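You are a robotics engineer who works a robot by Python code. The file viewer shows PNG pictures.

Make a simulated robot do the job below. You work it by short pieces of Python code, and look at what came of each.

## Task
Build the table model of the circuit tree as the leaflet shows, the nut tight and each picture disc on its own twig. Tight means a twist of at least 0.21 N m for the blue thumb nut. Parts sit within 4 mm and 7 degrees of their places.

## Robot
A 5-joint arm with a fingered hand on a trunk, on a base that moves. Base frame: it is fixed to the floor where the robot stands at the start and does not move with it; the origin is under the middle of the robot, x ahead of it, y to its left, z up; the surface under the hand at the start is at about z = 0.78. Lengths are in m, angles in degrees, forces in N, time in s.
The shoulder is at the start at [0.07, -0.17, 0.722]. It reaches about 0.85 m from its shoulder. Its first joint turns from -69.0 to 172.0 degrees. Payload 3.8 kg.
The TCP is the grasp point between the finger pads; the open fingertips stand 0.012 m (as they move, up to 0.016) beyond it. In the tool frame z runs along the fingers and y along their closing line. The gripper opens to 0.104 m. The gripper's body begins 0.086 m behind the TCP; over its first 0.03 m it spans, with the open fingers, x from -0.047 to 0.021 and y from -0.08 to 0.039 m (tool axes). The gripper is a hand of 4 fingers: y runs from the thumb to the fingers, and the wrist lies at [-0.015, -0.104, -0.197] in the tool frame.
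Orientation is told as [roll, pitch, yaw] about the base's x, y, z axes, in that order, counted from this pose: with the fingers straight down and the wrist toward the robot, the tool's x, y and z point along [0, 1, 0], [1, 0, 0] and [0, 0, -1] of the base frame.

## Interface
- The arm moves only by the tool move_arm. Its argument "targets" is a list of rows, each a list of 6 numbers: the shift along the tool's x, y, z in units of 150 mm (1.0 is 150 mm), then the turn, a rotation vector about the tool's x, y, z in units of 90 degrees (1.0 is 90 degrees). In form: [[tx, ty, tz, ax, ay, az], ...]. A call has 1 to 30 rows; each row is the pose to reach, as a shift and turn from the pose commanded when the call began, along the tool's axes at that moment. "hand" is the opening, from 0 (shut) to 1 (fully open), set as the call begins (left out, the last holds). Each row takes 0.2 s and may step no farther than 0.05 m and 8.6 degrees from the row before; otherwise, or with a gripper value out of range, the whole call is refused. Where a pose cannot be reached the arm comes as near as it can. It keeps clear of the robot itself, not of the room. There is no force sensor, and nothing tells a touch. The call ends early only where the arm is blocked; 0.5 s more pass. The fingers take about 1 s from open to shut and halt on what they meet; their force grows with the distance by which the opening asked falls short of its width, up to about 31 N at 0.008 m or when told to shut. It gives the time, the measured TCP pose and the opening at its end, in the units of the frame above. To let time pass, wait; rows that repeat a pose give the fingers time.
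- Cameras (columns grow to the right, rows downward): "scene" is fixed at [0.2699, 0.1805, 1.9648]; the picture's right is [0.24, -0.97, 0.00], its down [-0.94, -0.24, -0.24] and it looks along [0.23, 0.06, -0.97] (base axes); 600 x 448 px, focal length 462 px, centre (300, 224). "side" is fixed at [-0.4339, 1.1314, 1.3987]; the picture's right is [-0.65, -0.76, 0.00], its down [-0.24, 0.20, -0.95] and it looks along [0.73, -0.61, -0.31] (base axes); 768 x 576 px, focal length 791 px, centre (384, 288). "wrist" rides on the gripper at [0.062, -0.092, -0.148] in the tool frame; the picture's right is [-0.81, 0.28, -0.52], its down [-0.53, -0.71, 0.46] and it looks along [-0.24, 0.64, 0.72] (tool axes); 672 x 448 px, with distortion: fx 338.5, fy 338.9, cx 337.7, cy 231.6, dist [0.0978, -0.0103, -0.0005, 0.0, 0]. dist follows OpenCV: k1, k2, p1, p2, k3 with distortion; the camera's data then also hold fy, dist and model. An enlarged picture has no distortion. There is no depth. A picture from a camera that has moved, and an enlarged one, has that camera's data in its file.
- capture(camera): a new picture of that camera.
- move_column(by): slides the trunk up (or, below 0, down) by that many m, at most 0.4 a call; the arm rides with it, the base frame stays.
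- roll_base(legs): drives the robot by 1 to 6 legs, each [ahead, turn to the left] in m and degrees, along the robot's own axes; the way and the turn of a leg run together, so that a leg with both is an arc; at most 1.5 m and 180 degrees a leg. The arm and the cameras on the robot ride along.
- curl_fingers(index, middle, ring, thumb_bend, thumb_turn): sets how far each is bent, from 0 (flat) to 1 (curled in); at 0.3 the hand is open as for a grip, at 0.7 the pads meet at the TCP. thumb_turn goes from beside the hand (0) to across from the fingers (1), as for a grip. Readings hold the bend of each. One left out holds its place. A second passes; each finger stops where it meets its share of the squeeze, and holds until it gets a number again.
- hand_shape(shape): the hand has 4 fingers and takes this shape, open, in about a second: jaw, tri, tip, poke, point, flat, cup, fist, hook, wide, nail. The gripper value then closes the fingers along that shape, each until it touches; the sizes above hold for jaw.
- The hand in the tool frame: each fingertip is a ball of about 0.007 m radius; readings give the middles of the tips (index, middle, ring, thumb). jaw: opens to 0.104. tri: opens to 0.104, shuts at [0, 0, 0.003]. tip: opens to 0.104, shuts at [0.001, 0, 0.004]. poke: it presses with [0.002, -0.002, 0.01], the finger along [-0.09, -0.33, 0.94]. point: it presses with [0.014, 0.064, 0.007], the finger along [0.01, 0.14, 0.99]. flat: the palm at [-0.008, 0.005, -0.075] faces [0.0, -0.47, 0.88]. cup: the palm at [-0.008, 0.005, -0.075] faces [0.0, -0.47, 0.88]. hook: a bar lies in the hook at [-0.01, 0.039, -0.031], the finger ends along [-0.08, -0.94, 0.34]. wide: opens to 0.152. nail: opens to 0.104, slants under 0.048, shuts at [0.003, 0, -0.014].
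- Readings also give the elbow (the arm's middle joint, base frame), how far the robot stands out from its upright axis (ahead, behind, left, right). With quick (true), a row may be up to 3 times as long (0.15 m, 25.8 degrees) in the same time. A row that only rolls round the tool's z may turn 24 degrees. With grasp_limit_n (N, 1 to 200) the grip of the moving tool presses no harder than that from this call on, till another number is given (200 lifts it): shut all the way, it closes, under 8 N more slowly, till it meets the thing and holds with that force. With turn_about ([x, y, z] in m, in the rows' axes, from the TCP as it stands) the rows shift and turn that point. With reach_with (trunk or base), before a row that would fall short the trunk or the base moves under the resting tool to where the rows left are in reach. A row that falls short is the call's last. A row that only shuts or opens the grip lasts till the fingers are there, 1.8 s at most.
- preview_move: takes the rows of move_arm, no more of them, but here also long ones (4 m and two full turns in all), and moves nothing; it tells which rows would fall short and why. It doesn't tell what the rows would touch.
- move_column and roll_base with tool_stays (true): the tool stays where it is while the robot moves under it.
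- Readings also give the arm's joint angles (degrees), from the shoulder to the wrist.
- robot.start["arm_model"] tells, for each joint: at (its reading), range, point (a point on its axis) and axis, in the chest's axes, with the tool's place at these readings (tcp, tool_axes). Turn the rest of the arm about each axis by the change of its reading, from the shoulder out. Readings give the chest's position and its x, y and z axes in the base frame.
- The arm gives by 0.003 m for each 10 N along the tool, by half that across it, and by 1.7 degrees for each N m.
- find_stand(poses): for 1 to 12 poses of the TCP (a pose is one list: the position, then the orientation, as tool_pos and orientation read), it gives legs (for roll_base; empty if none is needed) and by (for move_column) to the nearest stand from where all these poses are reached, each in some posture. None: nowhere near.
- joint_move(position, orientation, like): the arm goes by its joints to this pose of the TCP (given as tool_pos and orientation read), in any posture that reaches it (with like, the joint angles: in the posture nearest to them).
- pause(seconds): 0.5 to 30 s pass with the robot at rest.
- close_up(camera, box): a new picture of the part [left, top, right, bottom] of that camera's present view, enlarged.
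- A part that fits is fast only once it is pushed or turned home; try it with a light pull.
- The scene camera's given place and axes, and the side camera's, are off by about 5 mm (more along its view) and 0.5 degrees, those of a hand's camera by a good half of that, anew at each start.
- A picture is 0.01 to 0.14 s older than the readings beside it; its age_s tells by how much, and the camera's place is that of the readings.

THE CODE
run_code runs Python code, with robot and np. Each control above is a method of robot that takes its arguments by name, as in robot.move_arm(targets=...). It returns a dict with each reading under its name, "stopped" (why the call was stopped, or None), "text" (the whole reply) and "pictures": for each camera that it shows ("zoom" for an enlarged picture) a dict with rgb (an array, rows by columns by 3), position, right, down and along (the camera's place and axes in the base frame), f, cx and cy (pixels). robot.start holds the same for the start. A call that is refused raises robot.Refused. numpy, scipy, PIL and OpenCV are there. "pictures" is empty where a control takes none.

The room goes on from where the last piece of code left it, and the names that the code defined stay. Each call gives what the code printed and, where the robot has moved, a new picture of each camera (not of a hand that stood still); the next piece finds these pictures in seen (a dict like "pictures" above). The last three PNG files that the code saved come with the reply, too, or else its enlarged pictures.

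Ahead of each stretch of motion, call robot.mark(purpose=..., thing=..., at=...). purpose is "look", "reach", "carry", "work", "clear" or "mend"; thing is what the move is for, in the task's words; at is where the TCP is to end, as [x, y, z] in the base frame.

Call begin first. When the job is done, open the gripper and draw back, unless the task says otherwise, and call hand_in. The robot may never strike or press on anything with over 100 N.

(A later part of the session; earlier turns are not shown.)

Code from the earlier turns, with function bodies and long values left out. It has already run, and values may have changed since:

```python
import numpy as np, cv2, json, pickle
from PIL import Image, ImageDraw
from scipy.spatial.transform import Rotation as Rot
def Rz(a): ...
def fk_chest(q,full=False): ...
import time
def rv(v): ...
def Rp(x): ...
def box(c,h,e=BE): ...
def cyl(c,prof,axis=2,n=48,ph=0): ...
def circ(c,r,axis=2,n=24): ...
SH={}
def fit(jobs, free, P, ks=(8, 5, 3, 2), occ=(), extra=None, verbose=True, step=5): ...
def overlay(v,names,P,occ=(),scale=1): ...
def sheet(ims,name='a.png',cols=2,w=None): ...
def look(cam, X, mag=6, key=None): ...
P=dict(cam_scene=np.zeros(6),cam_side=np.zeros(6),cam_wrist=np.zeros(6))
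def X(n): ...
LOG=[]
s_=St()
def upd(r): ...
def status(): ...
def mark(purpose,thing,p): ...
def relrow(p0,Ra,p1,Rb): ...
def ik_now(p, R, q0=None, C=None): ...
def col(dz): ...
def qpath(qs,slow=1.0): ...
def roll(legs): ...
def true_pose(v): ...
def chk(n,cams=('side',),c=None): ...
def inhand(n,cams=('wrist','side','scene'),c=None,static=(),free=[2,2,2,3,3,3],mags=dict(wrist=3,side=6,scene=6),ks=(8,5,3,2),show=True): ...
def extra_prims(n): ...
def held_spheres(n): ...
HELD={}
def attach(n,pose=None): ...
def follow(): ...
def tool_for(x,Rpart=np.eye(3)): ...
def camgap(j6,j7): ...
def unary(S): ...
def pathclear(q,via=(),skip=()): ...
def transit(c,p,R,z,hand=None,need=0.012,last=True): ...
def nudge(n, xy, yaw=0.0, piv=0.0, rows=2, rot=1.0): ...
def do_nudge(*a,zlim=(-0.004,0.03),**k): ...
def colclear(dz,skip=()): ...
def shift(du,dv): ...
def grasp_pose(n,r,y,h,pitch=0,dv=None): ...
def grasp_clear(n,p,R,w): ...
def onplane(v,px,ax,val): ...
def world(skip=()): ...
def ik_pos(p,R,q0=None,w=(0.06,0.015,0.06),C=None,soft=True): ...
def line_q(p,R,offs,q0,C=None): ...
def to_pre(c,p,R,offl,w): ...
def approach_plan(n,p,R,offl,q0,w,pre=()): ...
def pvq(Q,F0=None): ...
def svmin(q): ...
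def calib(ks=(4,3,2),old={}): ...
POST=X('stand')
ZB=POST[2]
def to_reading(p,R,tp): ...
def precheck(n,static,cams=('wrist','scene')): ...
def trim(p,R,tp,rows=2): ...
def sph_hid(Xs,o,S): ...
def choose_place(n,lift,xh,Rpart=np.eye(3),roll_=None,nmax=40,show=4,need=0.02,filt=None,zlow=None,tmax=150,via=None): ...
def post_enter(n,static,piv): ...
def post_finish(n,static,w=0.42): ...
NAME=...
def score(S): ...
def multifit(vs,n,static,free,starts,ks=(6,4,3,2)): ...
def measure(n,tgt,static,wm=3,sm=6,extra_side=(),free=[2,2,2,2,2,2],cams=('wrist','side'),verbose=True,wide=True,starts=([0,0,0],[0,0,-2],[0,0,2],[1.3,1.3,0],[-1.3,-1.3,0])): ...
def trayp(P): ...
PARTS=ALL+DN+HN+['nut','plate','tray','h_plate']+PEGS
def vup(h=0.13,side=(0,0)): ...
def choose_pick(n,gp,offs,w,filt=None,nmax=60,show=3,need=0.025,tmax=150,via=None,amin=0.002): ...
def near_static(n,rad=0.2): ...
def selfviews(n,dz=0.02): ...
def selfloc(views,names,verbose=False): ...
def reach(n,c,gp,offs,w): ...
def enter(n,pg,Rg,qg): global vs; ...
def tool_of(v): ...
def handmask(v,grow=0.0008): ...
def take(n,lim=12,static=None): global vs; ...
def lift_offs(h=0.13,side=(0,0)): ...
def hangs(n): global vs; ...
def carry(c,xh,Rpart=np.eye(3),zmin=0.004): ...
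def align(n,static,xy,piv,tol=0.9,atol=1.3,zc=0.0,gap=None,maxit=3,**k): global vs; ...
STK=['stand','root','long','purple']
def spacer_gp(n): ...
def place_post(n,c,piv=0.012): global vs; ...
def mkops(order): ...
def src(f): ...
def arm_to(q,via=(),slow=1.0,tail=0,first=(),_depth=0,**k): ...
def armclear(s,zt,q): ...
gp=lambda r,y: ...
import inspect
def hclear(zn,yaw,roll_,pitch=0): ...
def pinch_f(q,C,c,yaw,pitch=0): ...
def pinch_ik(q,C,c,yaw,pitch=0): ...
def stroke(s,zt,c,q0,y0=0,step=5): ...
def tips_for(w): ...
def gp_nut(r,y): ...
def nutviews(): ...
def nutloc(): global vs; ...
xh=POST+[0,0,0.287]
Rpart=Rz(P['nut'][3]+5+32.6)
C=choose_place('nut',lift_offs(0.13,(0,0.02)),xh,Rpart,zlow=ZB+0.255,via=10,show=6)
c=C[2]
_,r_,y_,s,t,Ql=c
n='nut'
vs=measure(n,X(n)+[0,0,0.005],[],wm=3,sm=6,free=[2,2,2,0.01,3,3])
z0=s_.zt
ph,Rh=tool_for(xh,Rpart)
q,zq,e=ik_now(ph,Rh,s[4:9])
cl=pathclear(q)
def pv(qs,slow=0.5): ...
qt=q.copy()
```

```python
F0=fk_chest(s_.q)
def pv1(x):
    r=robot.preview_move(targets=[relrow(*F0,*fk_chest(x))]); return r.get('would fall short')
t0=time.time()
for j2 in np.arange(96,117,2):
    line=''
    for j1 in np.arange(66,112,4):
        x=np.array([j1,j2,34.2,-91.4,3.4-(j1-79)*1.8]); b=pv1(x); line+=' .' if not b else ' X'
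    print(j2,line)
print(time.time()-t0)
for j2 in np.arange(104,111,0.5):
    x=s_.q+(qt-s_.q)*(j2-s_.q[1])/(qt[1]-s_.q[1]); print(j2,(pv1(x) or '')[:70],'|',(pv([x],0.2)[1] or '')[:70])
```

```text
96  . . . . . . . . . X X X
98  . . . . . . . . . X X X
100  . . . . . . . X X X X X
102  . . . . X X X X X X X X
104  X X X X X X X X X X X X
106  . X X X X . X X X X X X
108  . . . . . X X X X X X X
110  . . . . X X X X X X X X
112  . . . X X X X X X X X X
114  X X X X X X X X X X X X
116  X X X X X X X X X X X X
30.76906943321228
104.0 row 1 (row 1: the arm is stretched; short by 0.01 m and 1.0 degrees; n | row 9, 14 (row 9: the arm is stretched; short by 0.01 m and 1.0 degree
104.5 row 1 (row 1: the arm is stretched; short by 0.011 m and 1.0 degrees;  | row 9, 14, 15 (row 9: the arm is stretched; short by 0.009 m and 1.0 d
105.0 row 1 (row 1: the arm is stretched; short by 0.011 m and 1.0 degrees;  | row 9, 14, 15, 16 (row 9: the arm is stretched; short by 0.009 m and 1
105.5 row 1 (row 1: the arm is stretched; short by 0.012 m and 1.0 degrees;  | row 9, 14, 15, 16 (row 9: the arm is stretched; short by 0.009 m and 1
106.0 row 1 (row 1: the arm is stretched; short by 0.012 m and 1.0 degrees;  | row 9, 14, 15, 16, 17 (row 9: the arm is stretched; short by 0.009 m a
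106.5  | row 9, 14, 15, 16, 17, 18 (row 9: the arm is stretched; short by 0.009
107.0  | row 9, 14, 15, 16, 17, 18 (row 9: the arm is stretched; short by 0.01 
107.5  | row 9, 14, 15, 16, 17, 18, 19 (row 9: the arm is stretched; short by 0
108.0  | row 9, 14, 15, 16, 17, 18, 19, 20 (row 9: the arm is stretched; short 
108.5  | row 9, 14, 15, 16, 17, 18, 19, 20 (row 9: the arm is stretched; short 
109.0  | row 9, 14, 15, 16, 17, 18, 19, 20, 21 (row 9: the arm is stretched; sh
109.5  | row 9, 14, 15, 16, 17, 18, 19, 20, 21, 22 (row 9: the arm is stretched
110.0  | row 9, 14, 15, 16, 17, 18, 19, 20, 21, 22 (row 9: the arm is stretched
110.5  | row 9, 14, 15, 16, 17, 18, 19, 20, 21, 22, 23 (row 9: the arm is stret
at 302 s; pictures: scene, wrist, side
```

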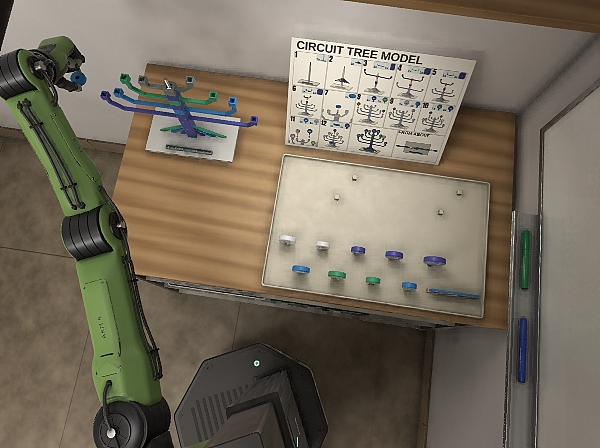

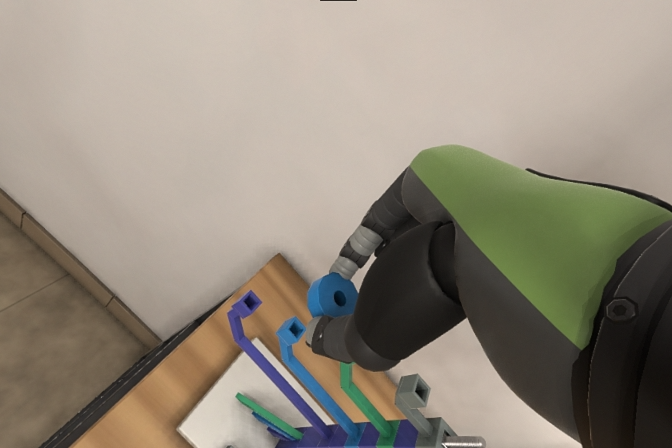

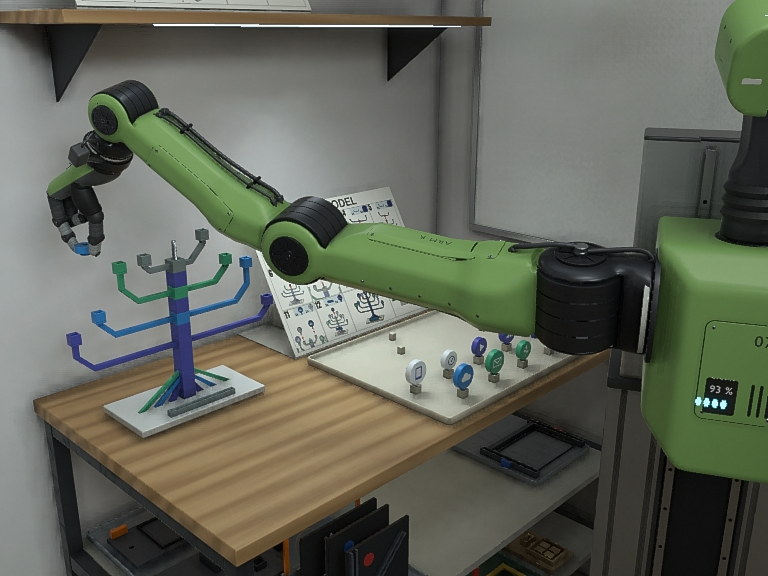

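```python
def jac_tool(q):
    F=fk_chest(q); J=[]
    for e in np.eye(5):
        a=np.array(relrow(*F,*fk_chest(q+0.05*e))); J.append(np.r_[a[:3]*150,a[3:]*90]/0.05)
    return np.array(J).T   # mm, deg per deg
def normal(q):
    u,sv,vt=np.linalg.svd(jac_tool(q).T); return vt[-1]
nv=normal(s_.q); print(np.round(nv/np.linalg.norm(nv[3:]),3))
ax=nv[3:]/np.linalg.norm(nv[3:])
for dl in np.arange(-8,8.1,1.0):
    r=robot.preview_move(targets=[[0,0,0,*(ax*dl/90)]]); print(dl,(r.get('would fall short') or 'ok')[:90])
tz=nv[:3]/np.linalg.norm(nv[:3])
for dl in (-40,-20,-10,-5,5,10,20,40):
    r=robot.preview_move(targets=[[*(tz*dl/150),0,0,0]]); print('mm',dl,(r.get('would fall short') or 'ok')[:90])
```

```text
[ 0.031  0.216 -0.134  0.994 -0.1   -0.031]
-8.0 row 1 (row 1: the arm is stretched; short by 0.001 m and 8.0 degrees; the last pose is in 
-7.0 row 1 (row 1: the arm is stretched; short by 0.001 m and 7.0 degrees; no clear posture rea
-6.0 row 1 (row 1: the arm is stretched; short by 0.001 m and 6.0 degrees; no clear posture rea
-5.0 row 1 (row 1: the arm is stretched; short by 0.001 m and 5.0 degrees; no clear posture rea
-4.0 row 1 (row 1: the arm is stretched; short by 0.001 m and 4.0 degrees; no clear posture rea
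-3.0 ok
-2.0 ok
-1.0 ok
0.0 ok
1.0 ok
2.0 ok
3.0 ok
4.0 row 1 (row 1: the arm is stretched; short by 0.003 m and 4.0 degrees; no clear posture rea
5.0 row 1 (row 1: the arm is stretched; short by 0.002 m and 5.0 degrees; the last pose is in 
6.0 row 1 (row 1: the arm is stretched; short by 0.002 m and 6.0 degrees; no clear posture rea
7.0 row 1 (row 1: the arm is stretched; short by 0.002 m and 7.0 degrees; no clear posture rea
8.0 row 1 (row 1: the arm is stretched; short by 0.003 m and 8.0 degrees; no clear posture rea
mm -40 row 1 (row 1: the arm is stretched; short by 0.038 m and 0.0 degrees; no clear posture rea
mm -20 row 1 (row 1: the arm is stretched; short by 0.018 m and 0.0 degrees; no clear posture rea
mm -10 row 1 (row 1: the arm is stretched; short by 0.008 m and 0.0 degrees; no clear posture rea
mm -5 ok
mm 5 row 1 (row 1: the arm is stretched; short by 0.006 m and 0.0 degrees; no clear posture rea
mm 10 row 1 (row 1: the arm is stretched; short by 0.011 m and 0.0 degrees; no clear posture rea
mm 20 row 1 (row 1: the arm is stretched; short by 0.021 m and 0.0 degrees; the last pose is in 
mm 40 row 1 (row 1: the arm is stretched; short by 0.041 m and 0.0 degrees; no clear posture rea
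at 302 s; pictures: scene, wrist, side
```

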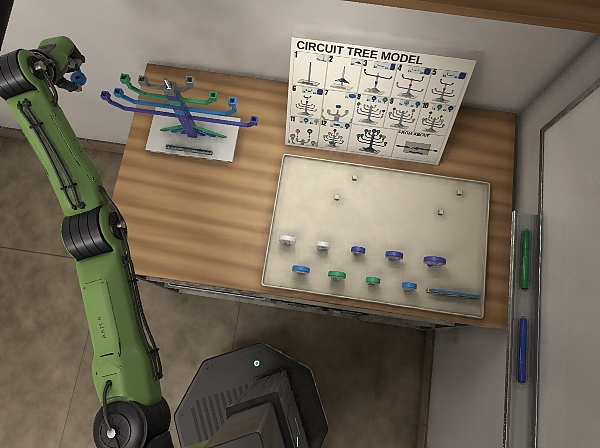

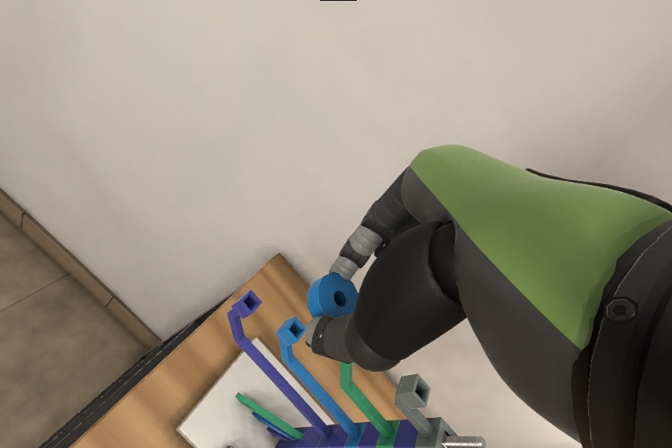

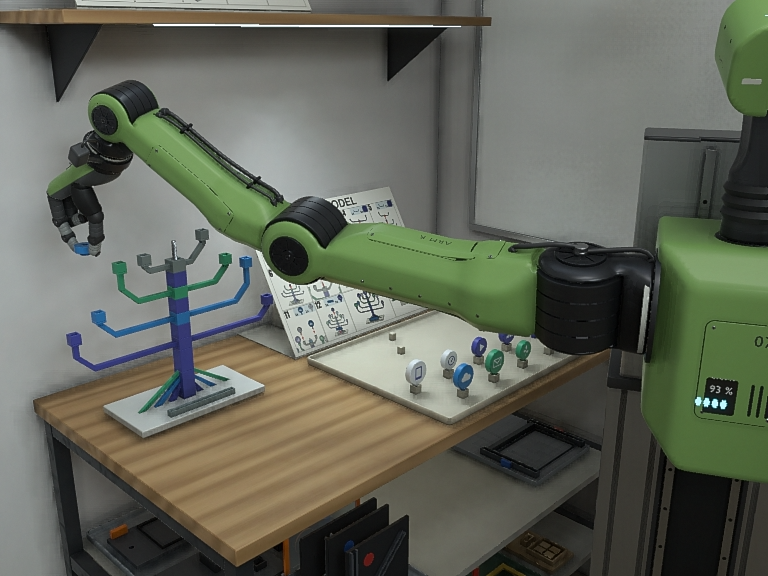

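```python
import re
def tzof(q): nv=normal(q); t=nv[:3]/np.linalg.norm(nv[:3]); return t,np.linalg.norm(nv[:3])/np.linalg.norm(nv[3:])
def crow(F0,q,t,c):
    a,b=fk_chest(q); return relrow(*F0,a+b@t*c*1e-3,b)
def probe(F0,rows,q,t,c,ds=(14.17,14.5,14.83)):
    # how far the commanded pose after rows lies off the solver's solution, along t (mm)
    v=[]
    for sg in(1,-1):
        for d_ in ds:
            b=robot.preview_move(targets=rows+[crow(F0,q,t,c+sg*d_)]).get('would fall short')
            m=re.search(r'\(row (\d+): .*?short by ([\d.]+) m',b or '')
            if not m or int(m.group(1))!=len(rows)+1: return None
            v.append(sg*(float(m.group(2))*1e3-d_))
    return np.mean(v),np.std(v)
t_,k_=tzof(s_.q); print(t_,k_,probe(F0,[],s_.q,t_,0))
Q,F=qpath([s_.q,qt],0.5)
T=[tzof(x)[0] for x in Q]; T=[t*np.sign(t@T[0]) for t in T]
for c_ in (-3,-2,-1.5,-1,-0.5,0,0.5):
    rows=[crow(F0,x,t,c_) for x,t in zip(Q[1:],T[1:])]; b=robot.preview_move(targets=rows).get('would fall short'); print(c_,(b or 'ok')[:80],None if b else probe(F0,rows,Q[-1],T[-1],c_))
```

```text
[ 0.1195  0.8435 -0.5236] 0.25596882048026226 (np.float64(1.3333333333333333), np.float64(0.5699317697954924))
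-3 ok (np.float64(0.8333333333333334), np.float64(0.7198302268976732))
-2 ok (np.float64(1.6666666666666667), np.float64(0.8764448388549935))
-1.5 ok (np.float64(2.1666666666666665), np.float64(1.0367363320643403))
-1 ok (np.float64(2.5), np.float64(1.0356640381899915))
-0.5 ok (np.float64(3.1666666666666665), np.float64(1.3606942672359903))
0 row 8, 9 (row 8: the arm is stretched; short by 0.011 m and 1.0 degrees; no clea None
0.5 row 3, 8, 9 (row 3: the arm is stretched; short by 0.011 m and 1.0 degrees; no c None
at 302 s; pictures: scene, wrist, side
```

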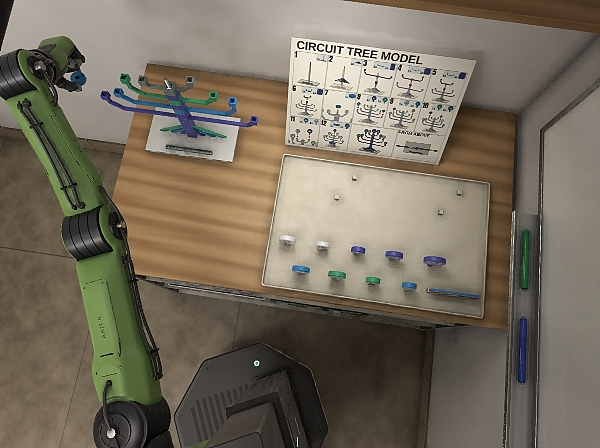

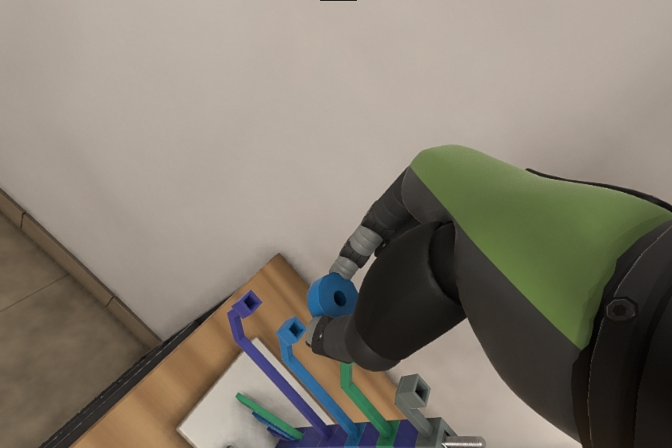

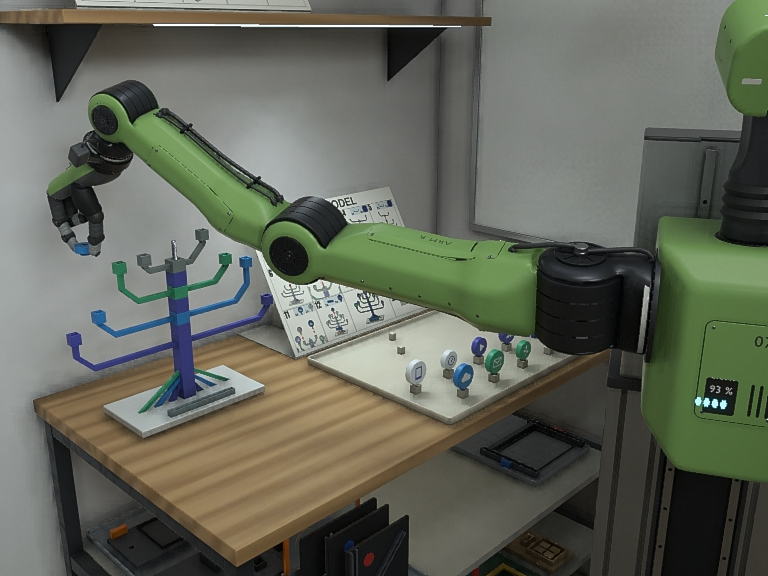

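```python
def probe2(F0,rows,q,t,c):
    k_=tzof(q)[1]; d0=float(np.clip(round(14*0.25/k_),14,44))
    return probe(F0,rows,q,t,c,ds=(d0+0.25,d0+0.75))
def fixed_rows(Q,verbose=False):
    # rows for the joint path Q (Q[0] = now), kept on the set of poses that the five joints reach
    F0=fk_chest(Q[0]); T=[tzof(x)[0] for x in Q]
    for i in range(1,len(T)):
        if T[i]@T[i-1]<0: T[i]=-T[i]
    L=np.r_[0,np.cumsum(np.linalg.norm(np.diff(np.array(Q),axis=0),axis=1))]+1e-9*np.arange(len(Q)); N=len(Q)-1
    p0=probe2(F0,[],Q[0],T[0],0); K={0:-p0[0] if p0 else 0.}
    mk=lambda K:(lambda c:([crow(F0,x,t,a) for x,t,a in zip(Q[1:],T[1:],c[1:])],c))(np.interp(L,[L[i] for i in sorted(K)],[K[i] for i in sorted(K)]))
    for it in range(8):
        rows,c=mk(K); bad=robot.preview_move(targets=rows).get('would fall short')
        k=int(re.search(r'row (\d+)',bad).group(1))-1 if bad else N
        if k==0: return None,bad
        k=min(k,29); p=probe2(F0,rows[:k],Q[k],T[k],c[k])
        if verbose: print(it,k,N,np.round(c[k],2),p,(bad or '')[:60])
        if not bad and (p is None or abs(p[0])<0.6 or it>3): return rows,c
        if bad and (p is None or abs(p[0])<0.4): return None,bad
        K={i:v for i,v in K.items() if i<k}; K[k]=c[k]-p[0]
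    return None,bad
def run_Q(Q,**k):
    rows,c=fixed_rows(Q)
    if rows is None: return None
    r=upd(robot.move_arm(targets=rows,**k))
    if r.get('stopped') or any('out of reach' in kk for kk in r): raise RuntimeError(r['text'])
    return r
def arm_to(q,via=(),slow=1.0,tail=0,first=(),**k):
    for f in (1,0.88,0.75,0.6,0.45):
        Q,F=qpath([first[-1] if len(first) else s_.q,*via,q],slow*f*0.95); Q=list(Q)
        if len(first): Q=[s_.q,*first[:-1]]+Q
        Q+=[Q[-1]]*tail
        r=run_Q(Q[:30],**k)
        if r: break
    else: raise RuntimeError('no path accepted')
    if len(Q)>30: return arm_to(q,via=Q[31:-1:2],slow=slow*f,tail=tail,**k)
    assert np.abs(s_.q-np.array(q)).max()<2.5,(s_.q,q)
    return r
ph,Rh=tool_for(xh,Rpart); q,zq,e=ik_now(ph,Rh,qt); cl=pathclear(q); print(cl,zq-ph[2]); assert cl[0]>0.012
arm_to(q,slow=0.7); follow(); status(); print(q)
SH['nut']=lambda P:[cyl([0,0,0],[(P['d_nut'][0],0),(P['d_nut'][0],P['d_nut'][1])],2,24),circ([0,0,P['d_nut'][1]+.01],P['d_nut'][2])]
vs=measure(n,X(n)+[0,0,-0.008],STK,wm=3,sm=6,free=[2,2,2,0.01,3,3]); print(np.round(HELD['t']*1e3,1),s_.w)
sheet([overlay(v,['nut','stand'],P) for v in vs[:3]],w=600,cols=3)
```

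```text
(0.0264, 'stand', 842) 0.015027054769533699
t 303.5 tcp [ 780.7  524.2 1105.7] rpy [-7.9  0.7  4.6] base [ -0.013   0.28  116.11 ] zt 1.1093 q [ 79.5 108.2  34.2 -91.6   3.4] w 0.0228 | fk err [-0.6  0.3 -0.5] [ 0.05  0.06 -0.15]
[ 79.4061 108.0494  34.4    -91.5239   3.401 ]
nut [ 780.72  522.15 1095.42   49.26    1.4     0.86] score 1631 j [-0.45  0.04  0.67  0.04  0.1   0.  ]
[-0.4  1.5  9.8] 0.0228
at 303 s; pictures: scene, wrist, side, a.png
```

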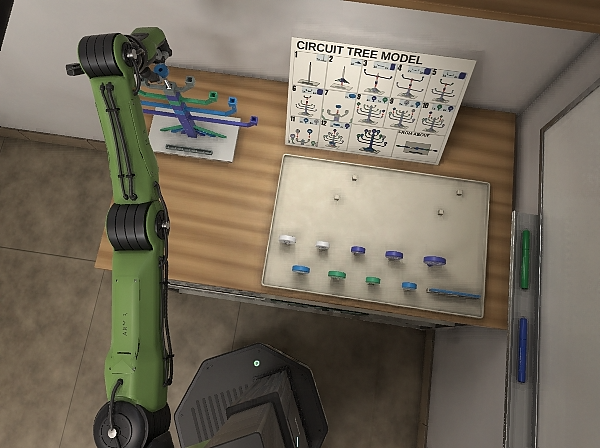

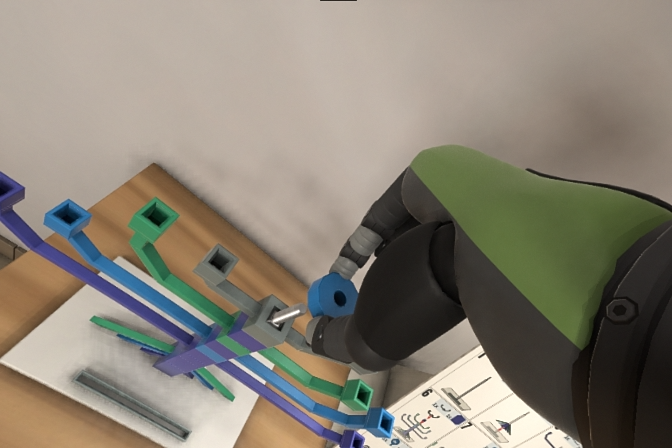

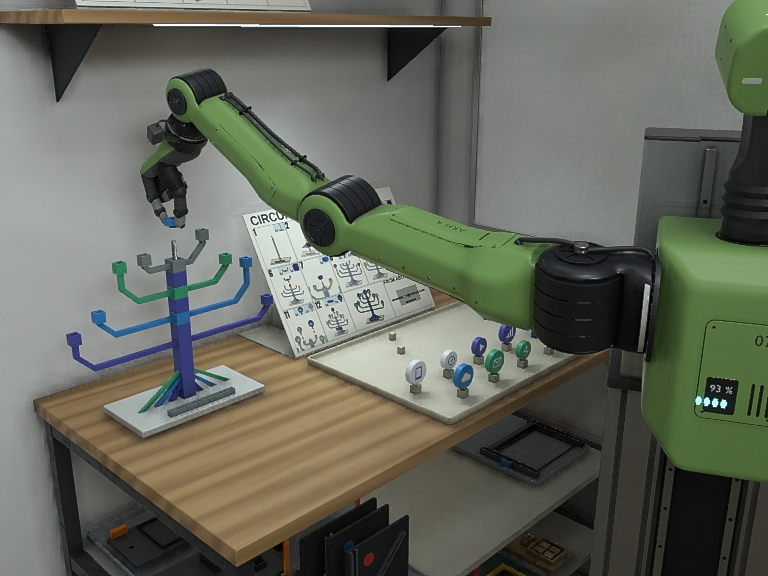

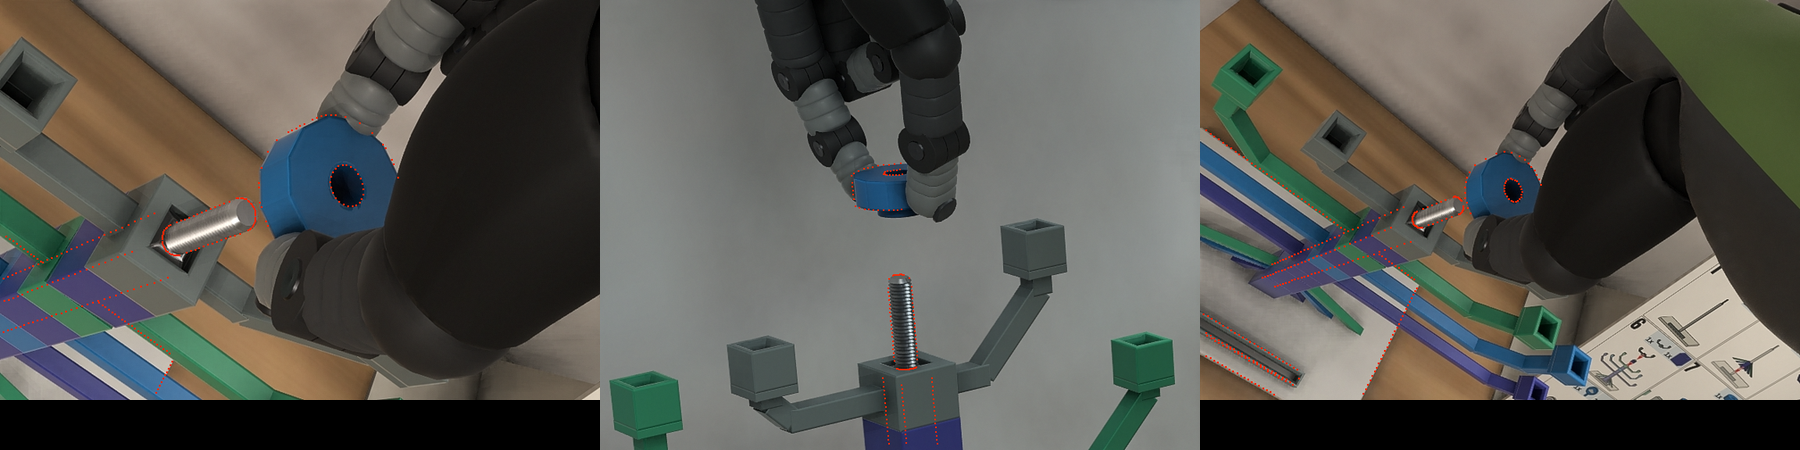

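```python
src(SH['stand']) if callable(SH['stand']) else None
SH['stud']=lambda P:[cyl([0,0,0],[(3.9,247),(3.9,273.5),(2.8,275)],2,24)]
P['stud']=P['stand'].copy()
r_=fit([(v,['stud']) for v in vs],{'stud':[1,1,0.5,0,0,0]},P,ks=(5,3,2),occ=PARTS,verbose=False,step=3); print(P['stud']-P['stand'],score(r_))
sheet([overlay(v,['nut','stud'],P).crop(b).resize((700,700),Image.BICUBIC) for v,b in zip(vs[:2],[(150,80,480,410),(260,180,580,500)])],w=700,cols=2)
```

```text
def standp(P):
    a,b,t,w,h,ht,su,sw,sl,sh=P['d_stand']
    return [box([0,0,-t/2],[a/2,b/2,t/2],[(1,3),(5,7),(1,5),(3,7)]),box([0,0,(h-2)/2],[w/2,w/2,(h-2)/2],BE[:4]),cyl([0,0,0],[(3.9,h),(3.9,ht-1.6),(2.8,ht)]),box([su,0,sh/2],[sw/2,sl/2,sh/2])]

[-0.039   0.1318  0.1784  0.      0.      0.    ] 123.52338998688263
at 303 s; pictures: a.png
```

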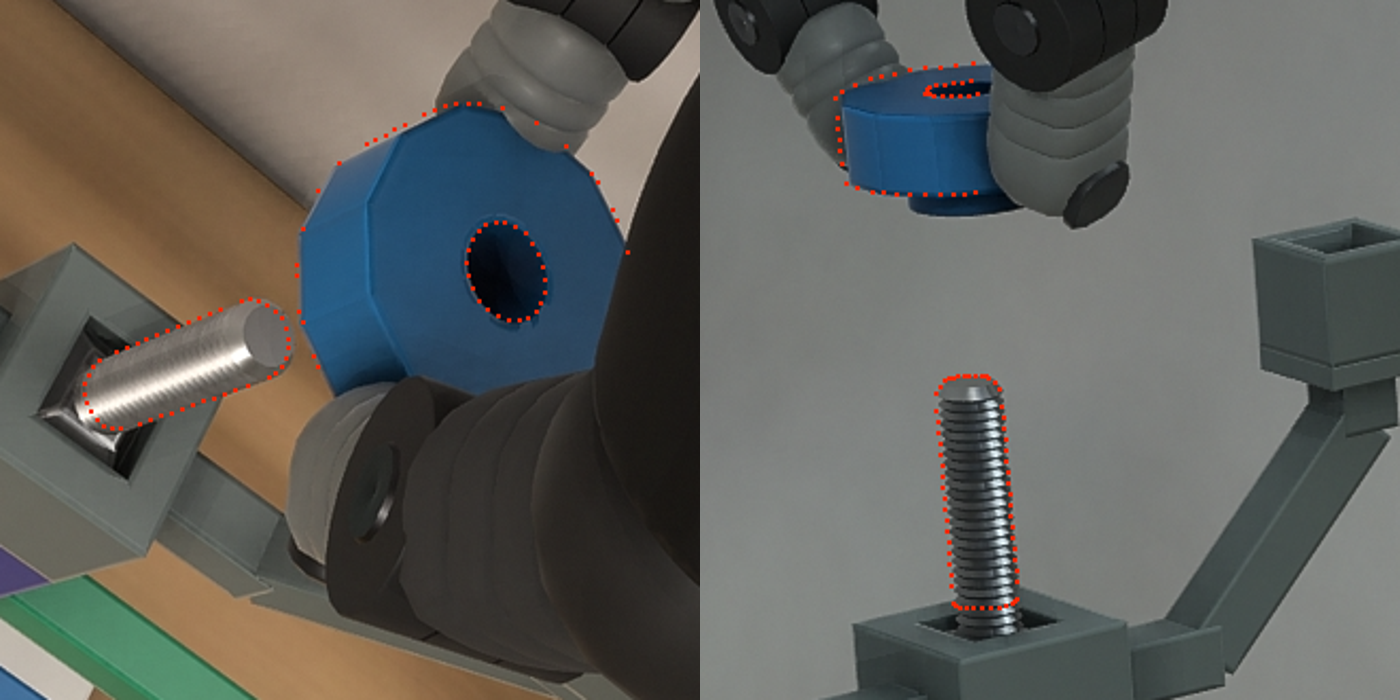

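```python
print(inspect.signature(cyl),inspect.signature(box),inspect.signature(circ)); b_=box([0,0,0],[1,1,1]); print(type(b_),b_ if not isinstance(b_,dict) else b_.keys()); c_=cyl([0,0,0],[(1,0),(1,1)],2,4); print(c_)
```

```text
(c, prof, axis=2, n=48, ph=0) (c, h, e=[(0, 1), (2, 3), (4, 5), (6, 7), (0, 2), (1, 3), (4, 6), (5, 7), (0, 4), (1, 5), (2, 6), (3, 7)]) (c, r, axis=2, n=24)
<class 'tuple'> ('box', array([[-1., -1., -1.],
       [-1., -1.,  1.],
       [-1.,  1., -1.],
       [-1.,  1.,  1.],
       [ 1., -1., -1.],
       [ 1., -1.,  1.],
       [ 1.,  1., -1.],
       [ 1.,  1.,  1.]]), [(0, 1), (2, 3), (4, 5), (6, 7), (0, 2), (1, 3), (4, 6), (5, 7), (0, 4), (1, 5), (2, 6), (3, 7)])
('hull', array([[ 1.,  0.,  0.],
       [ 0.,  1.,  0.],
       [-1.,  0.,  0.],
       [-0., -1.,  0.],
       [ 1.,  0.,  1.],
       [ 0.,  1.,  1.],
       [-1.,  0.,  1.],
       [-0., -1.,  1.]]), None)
at 303 s; pictures: none, as the robot has not moved
```

```python
def nutp(P):
    R_,h,rh,rb=P['d_nut']; a=np.radians(np.arange(12)*30); V=np.array([[R_*np.cos(x),R_*np.sin(x),z] for z in(0,h) for x in a])
    E=[(i+o,(i+1)%12+o) for i in range(12) for o in(0,12)]+[(i,i+12) for i in range(12)]
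    return [('box',V,E),circ([0,0,h+.01],rh),cyl([0,0,0],[(rb,-4),(rb,0)],2,24)]
SH['nut']=nutp; P['d_nut']=np.array([15.0,9.9,4.4,9.0])
vs3=vs[:3]+[handmask(look('scene',X('nut'),6))]; k=vs[0].key; x0=P['nut'].copy(); best=None
for dy in (0,8,16,24):
  for d in ([0,0,0],[0,-1,-0.7]):
    P['nut']=x0+np.r_[d,dy,0,0]; P['d_nut']=np.array([15.0,9.9,4.4,9.0])
    sc=score(fit([(v,['nut']) for v in vs3],{'nut':[2,2,2,8,3,3],'d_nut':[.3,.2,.3,1]},P,ks=(6,4,3,2),occ=PARTS,verbose=False,step=2))
    print(round(sc),np.round(P['nut'],2),np.round(P['d_nut'],2))
    if best is None or sc>best[0]: best=(sc,P['nut'].copy(),P['d_nut'].copy())
P['nut'],P['d_nut']=best[1:]
sheet([overlay(v,['nut','stud'],P).crop(b).resize((650,650),Image.BICUBIC) for v,b in zip([vs3[0],vs3[1],vs3[3]],[(150,80,480,410),(260,180,580,500),(200,124,400,324)])],w=650,cols=3)
```

```text
501 [ 780.58  522.25 1095.54   44.74    1.79    0.86] [14.96  9.78  4.34  8.86]
501 [ 780.58  522.25 1095.54   44.74    1.8     0.86] [14.96  9.79  4.34  8.85]
503 [ 780.58  522.26 1095.54   44.85    1.8     0.88] [14.96  9.79  4.34  8.85]
363 [ 780.55  522.29 1095.48   57.31    1.44    1.28] [15.11  9.87  4.34  8.65]
488 [ 780.58  522.26 1095.54   74.66    1.11    1.62] [14.95  9.78  4.34  8.88]
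488 [ 780.59  522.26 1095.54   74.66    1.12    1.62] [14.95  9.78  4.34  8.87]
501 [ 780.58  522.25 1095.54   74.64    1.13    1.62] [14.95  9.78  4.34  8.86]
501 [ 780.58  522.25 1095.54   74.64    1.14    1.63] [14.95  9.78  4.34  8.85]
at 303 s; pictures: a.png
```

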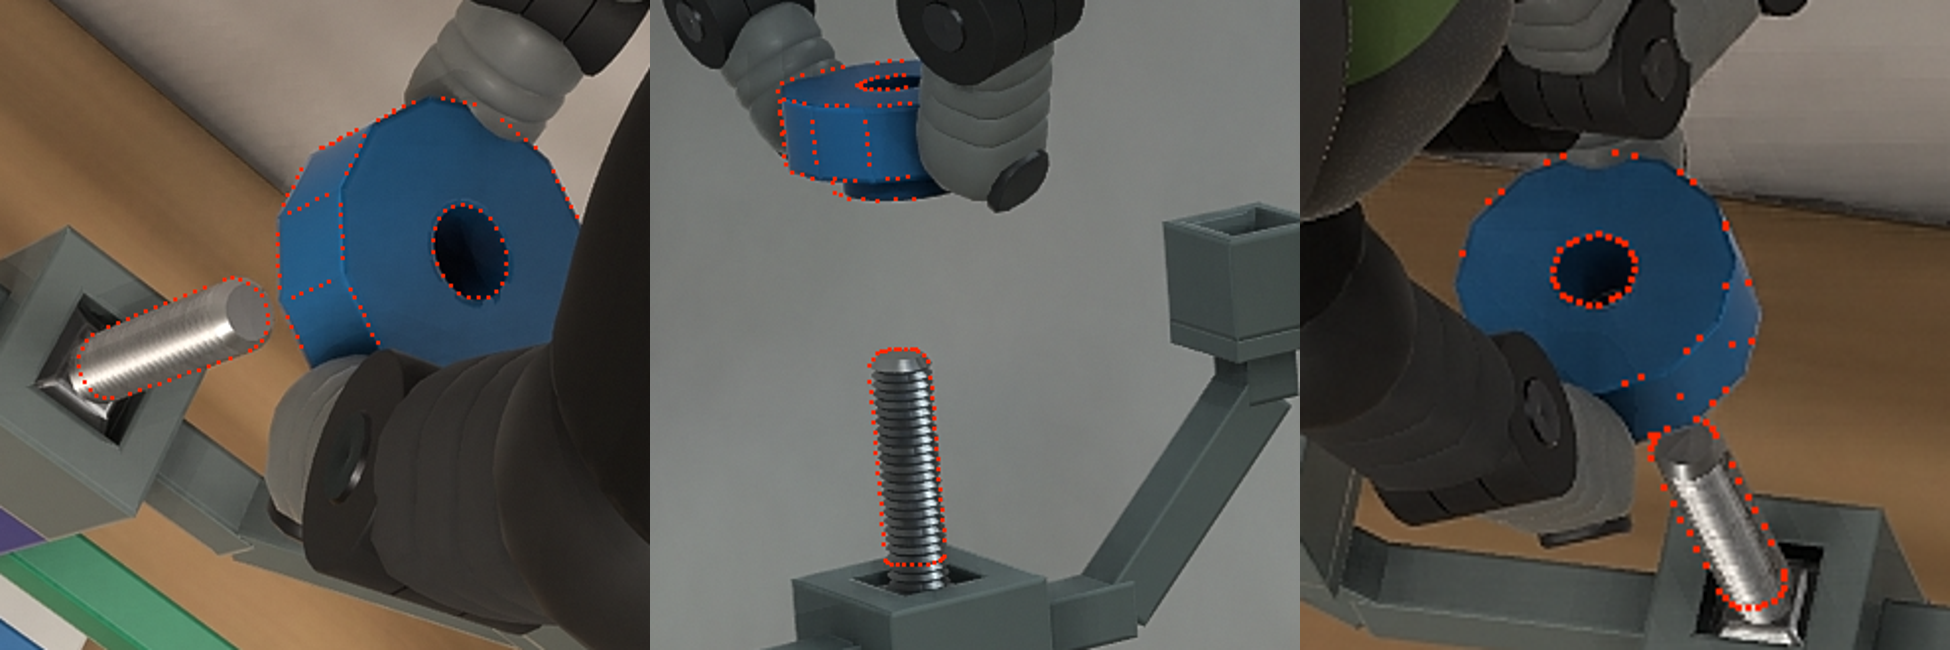

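```python
P['d_nut'][3]=8.0; attach('nut',true_pose(vs[0])); STUD=P['stud'][:2].copy()
def nudge_q(n,xy,Rt=None,piv=(0,0,0),rot=1.0):
    Rn=Rp(P[n]); c=X(n)+Rn@np.array(piv); Rt=np.eye(3) if Rt is None else Rt
    dR=rv(rot*Rot.from_matrix(Rt@Rn.T).as_rotvec()); ct=np.r_[np.array(xy)*1e-3,c[2]]
    pt=X(n)-Rn@HELD['R'].T@HELD['t']; p=s_.p+(ct+dR@(pt-c)-pt); R=dR@s_.R
    q,z,e=ik_now(p,R); assert e<0.2,e
    print('nudge',np.round((p-s_.p)[:2]*1e3,2),'dz %.1f'%((z-s_.p[2])*1e3),'dq',np.round(q-s_.q,2)); return q,z-s_.p[2]
def nutmeas(verbose=True):
    global vs
    vs=measure('nut',X('nut')+[0,0,-0.003],STK,wm=3,sm=6,free=[2,2,2,4,3,3],cams=('wrist','side','scene'),verbose=False)
    Rn=Rp(P['nut']); b=X('nut')+Rn@[0,0,-0.004]; tl=np.degrees(Rn[:2,2])
    if verbose: print('boss off',np.round(b[:2]*1e3-STUD,2),'z %.2f'%((b[2]-ZB)*1e3),'tilt',np.round(tl,1),'yaw %.1f'%P['nut'][3],'in hand',np.round(HELD['t']*1e3,1) if HELD else None,'tcp z-zt %.1f'%((s_.p[2]-s_.zt)*1e3),'w',s_.w)
    return b,tl
def nutsheet(): sheet([overlay(v,['nut','stud'],P).crop(b).resize((500,500),Image.BICUBIC) for v,b in zip(vs[:3],[(150,50,500,400),(234,138,534,438),(200,124,400,324)])],w=500,cols=3)
q,dz=nudge_q('nut',STUD,Rz(P['nut'][3]),piv=(0,0,-0.004),rot=0.7)
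assert dz>-0.015
run_Q([s_.q,q,q]); follow(); col(ZB+0.279+0.003-X('nut')[2]); follow()
b,tl=nutmeas(); nutsheet()
```

```text
nudge [1.82 1.42] dz 6.7 dq [0.12 0.02 1.09 0.3  0.27]
boss off [-0.27  0.31] z 277.75 tilt [0.4 0.3] yaw 42.7 in hand [-0.1  1.9 10.4] tcp z-zt 2.4 w 0.023
at 305 s; pictures: scene, wrist, side, a.png
```

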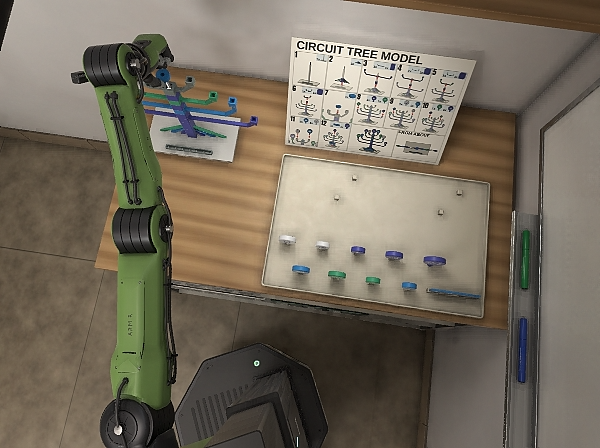

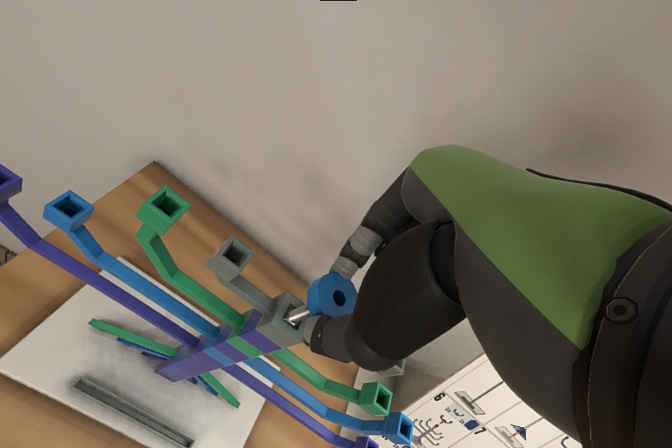

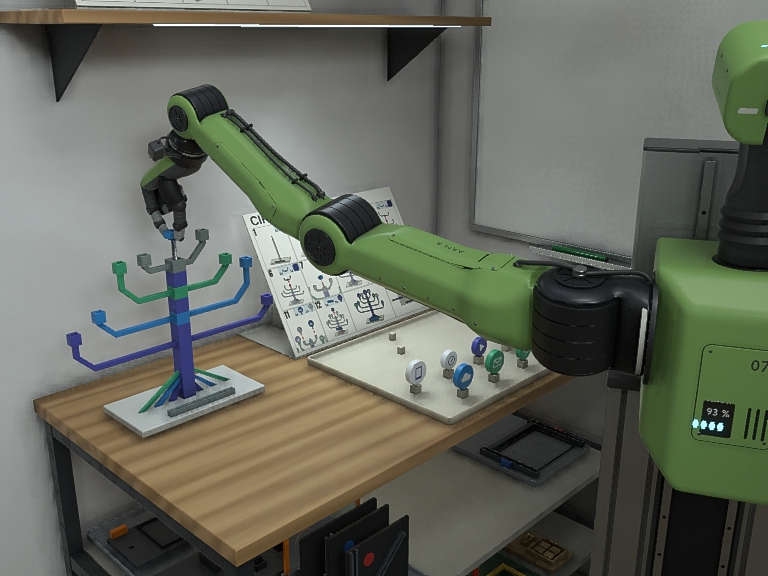

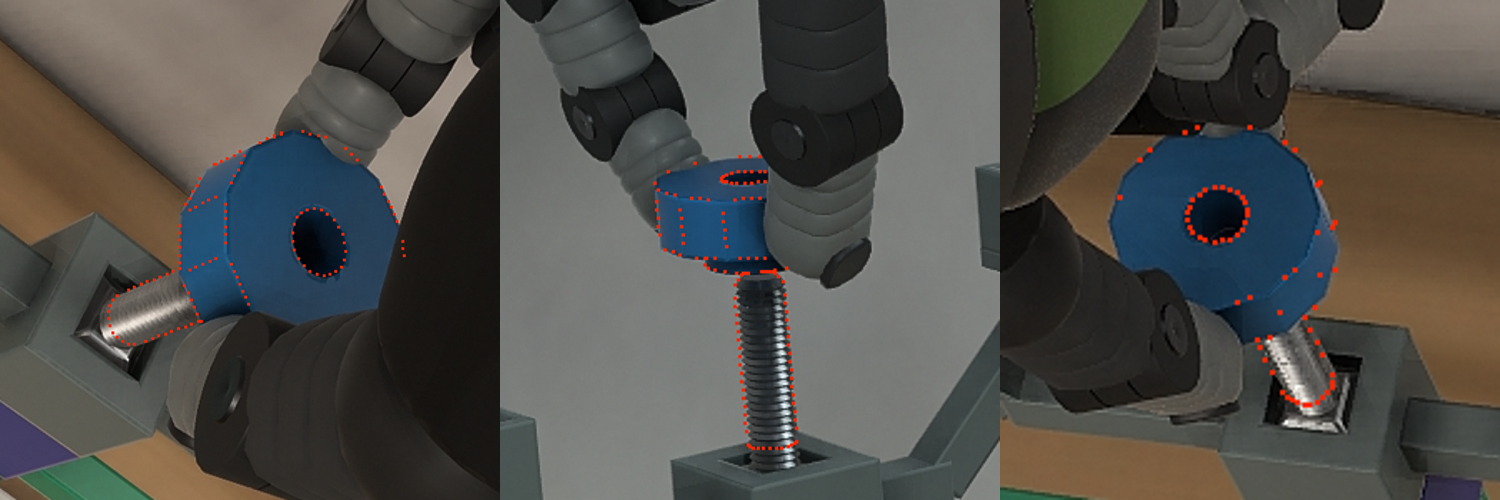

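```python
col(-0.0065); follow(); print('expected z %.2f'%((X('nut')[2]-0.004-ZB)*1e3))
b,tl=nutmeas(); nutsheet()
```

```text
expected z 269.99
boss off [ 0.22 -0.24] z 270.40 tilt [0.5 1.7] yaw 42.4 in hand [-0.4  2.1 10.4] tcp z-zt 3.1 w 0.023
at 306 s; pictures: scene, wrist, side, a.png
```

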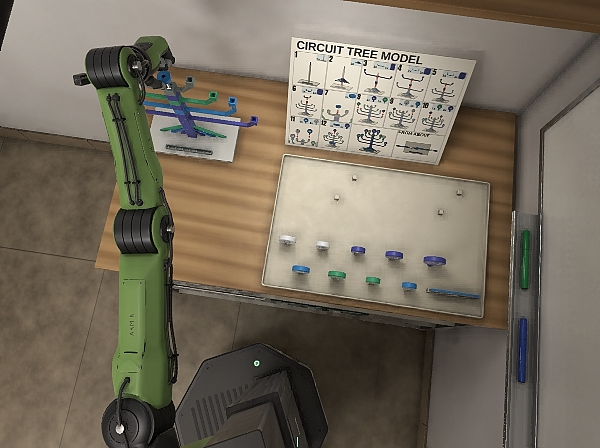

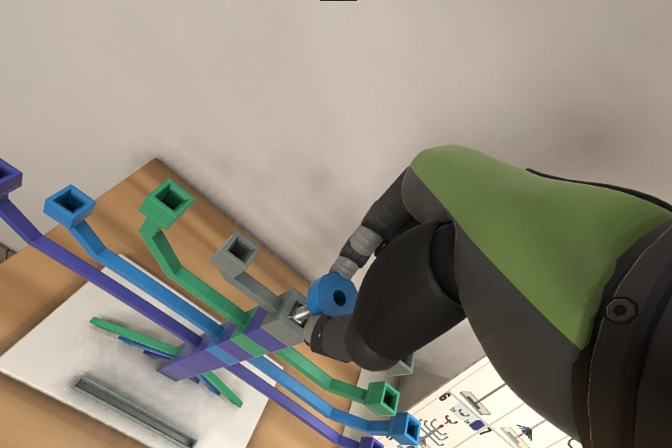

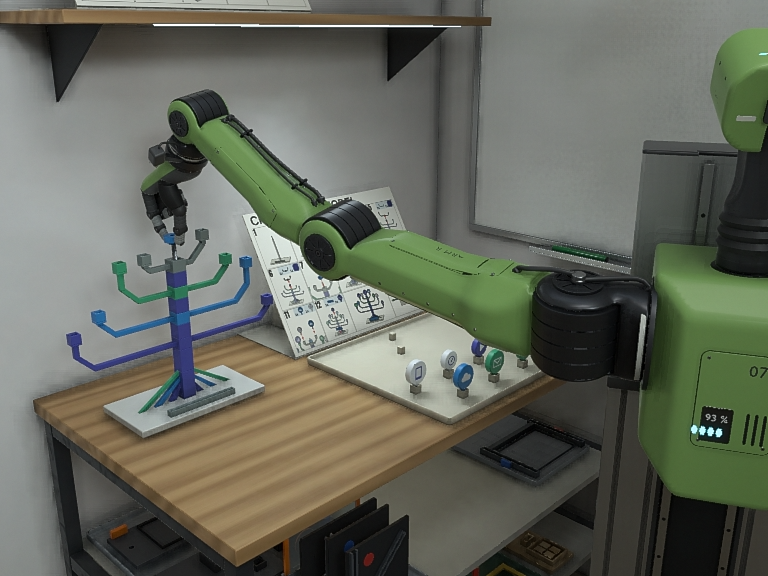

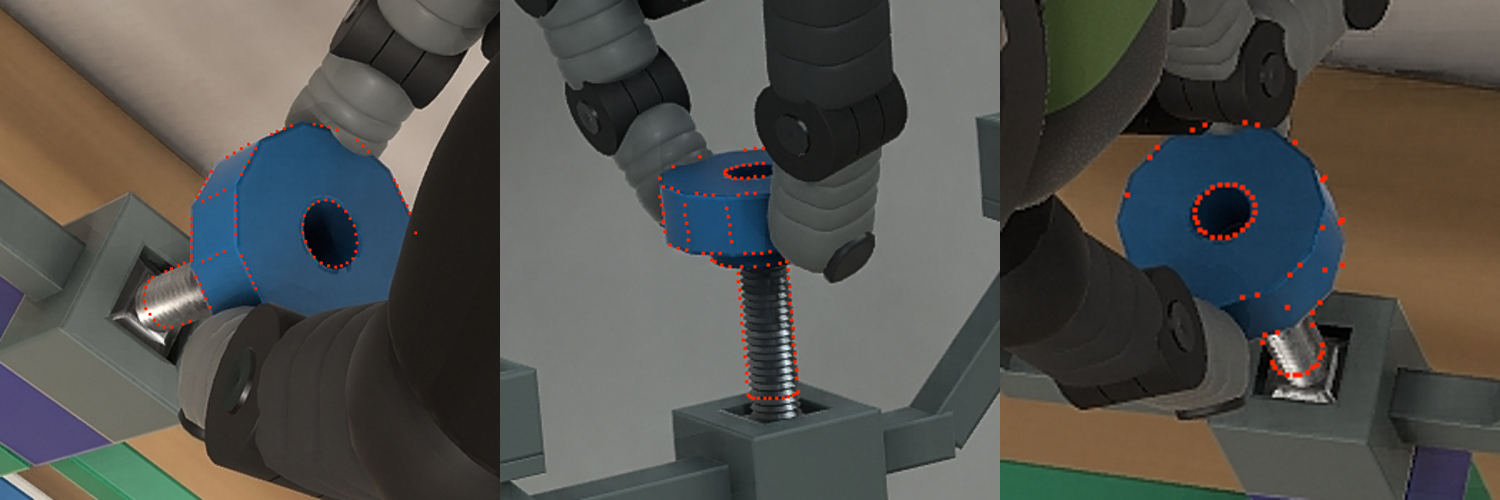

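```python
zb0=(b[2]-ZB)*1e3; zt0=s_.zt
for i in range(7):
    st=min(0.0045,(b[2]-ZB)-0.2455)
    if st<0.001: break
    z_before=b[2]; zt_b=s_.zt; col(-st); follow(); b,tl=nutmeas()
    lag=(b[2]-z_before+st)*1e3; print('  lag %.2f'%lag,'trunk %.1f'%((s_.zt-zt_b)*1e3))
    if lag>1.4: break
nutsheet()
```

```text
boss off [0.2  0.19] z 266.23 tilt [1.  0.9] yaw 42.6 in hand [-0.1  1.5  9.7] tcp z-zt 1.0 w 0.0229
  lag 0.33 trunk -3.9
boss off [ 0.23 -0.34] z 261.52 tilt [1. 1.] yaw 42.6 in hand [-0.6  1.9 10.3] tcp z-zt 1.6 w 0.0229
  lag -0.21 trunk -3.9
boss off [ 0.14 -0.22] z 257.82 tilt [0.5 0.4] yaw 43.6 in hand [-0.4  2.1 10.3] tcp z-zt 2.8 w 0.0229
  lag 0.80 trunk -5.1
boss off [-0.06  0.16] z 253.03 tilt [-0.1  0.7] yaw 44.7 in hand [-0.4  1.8  9.9] tcp z-zt 0.5 w 0.0229
  lag -0.29 trunk -3.3
boss off [ 0.53 -0.15] z 250.06 tilt [-0.8 -0.2] yaw 44.4 in hand [-0.7  2.3  9.7] tcp z-zt 2.0 w 0.0236
  lag 1.53 trunk -5.1
at 310 s; pictures: scene, wrist, side, a.png
```

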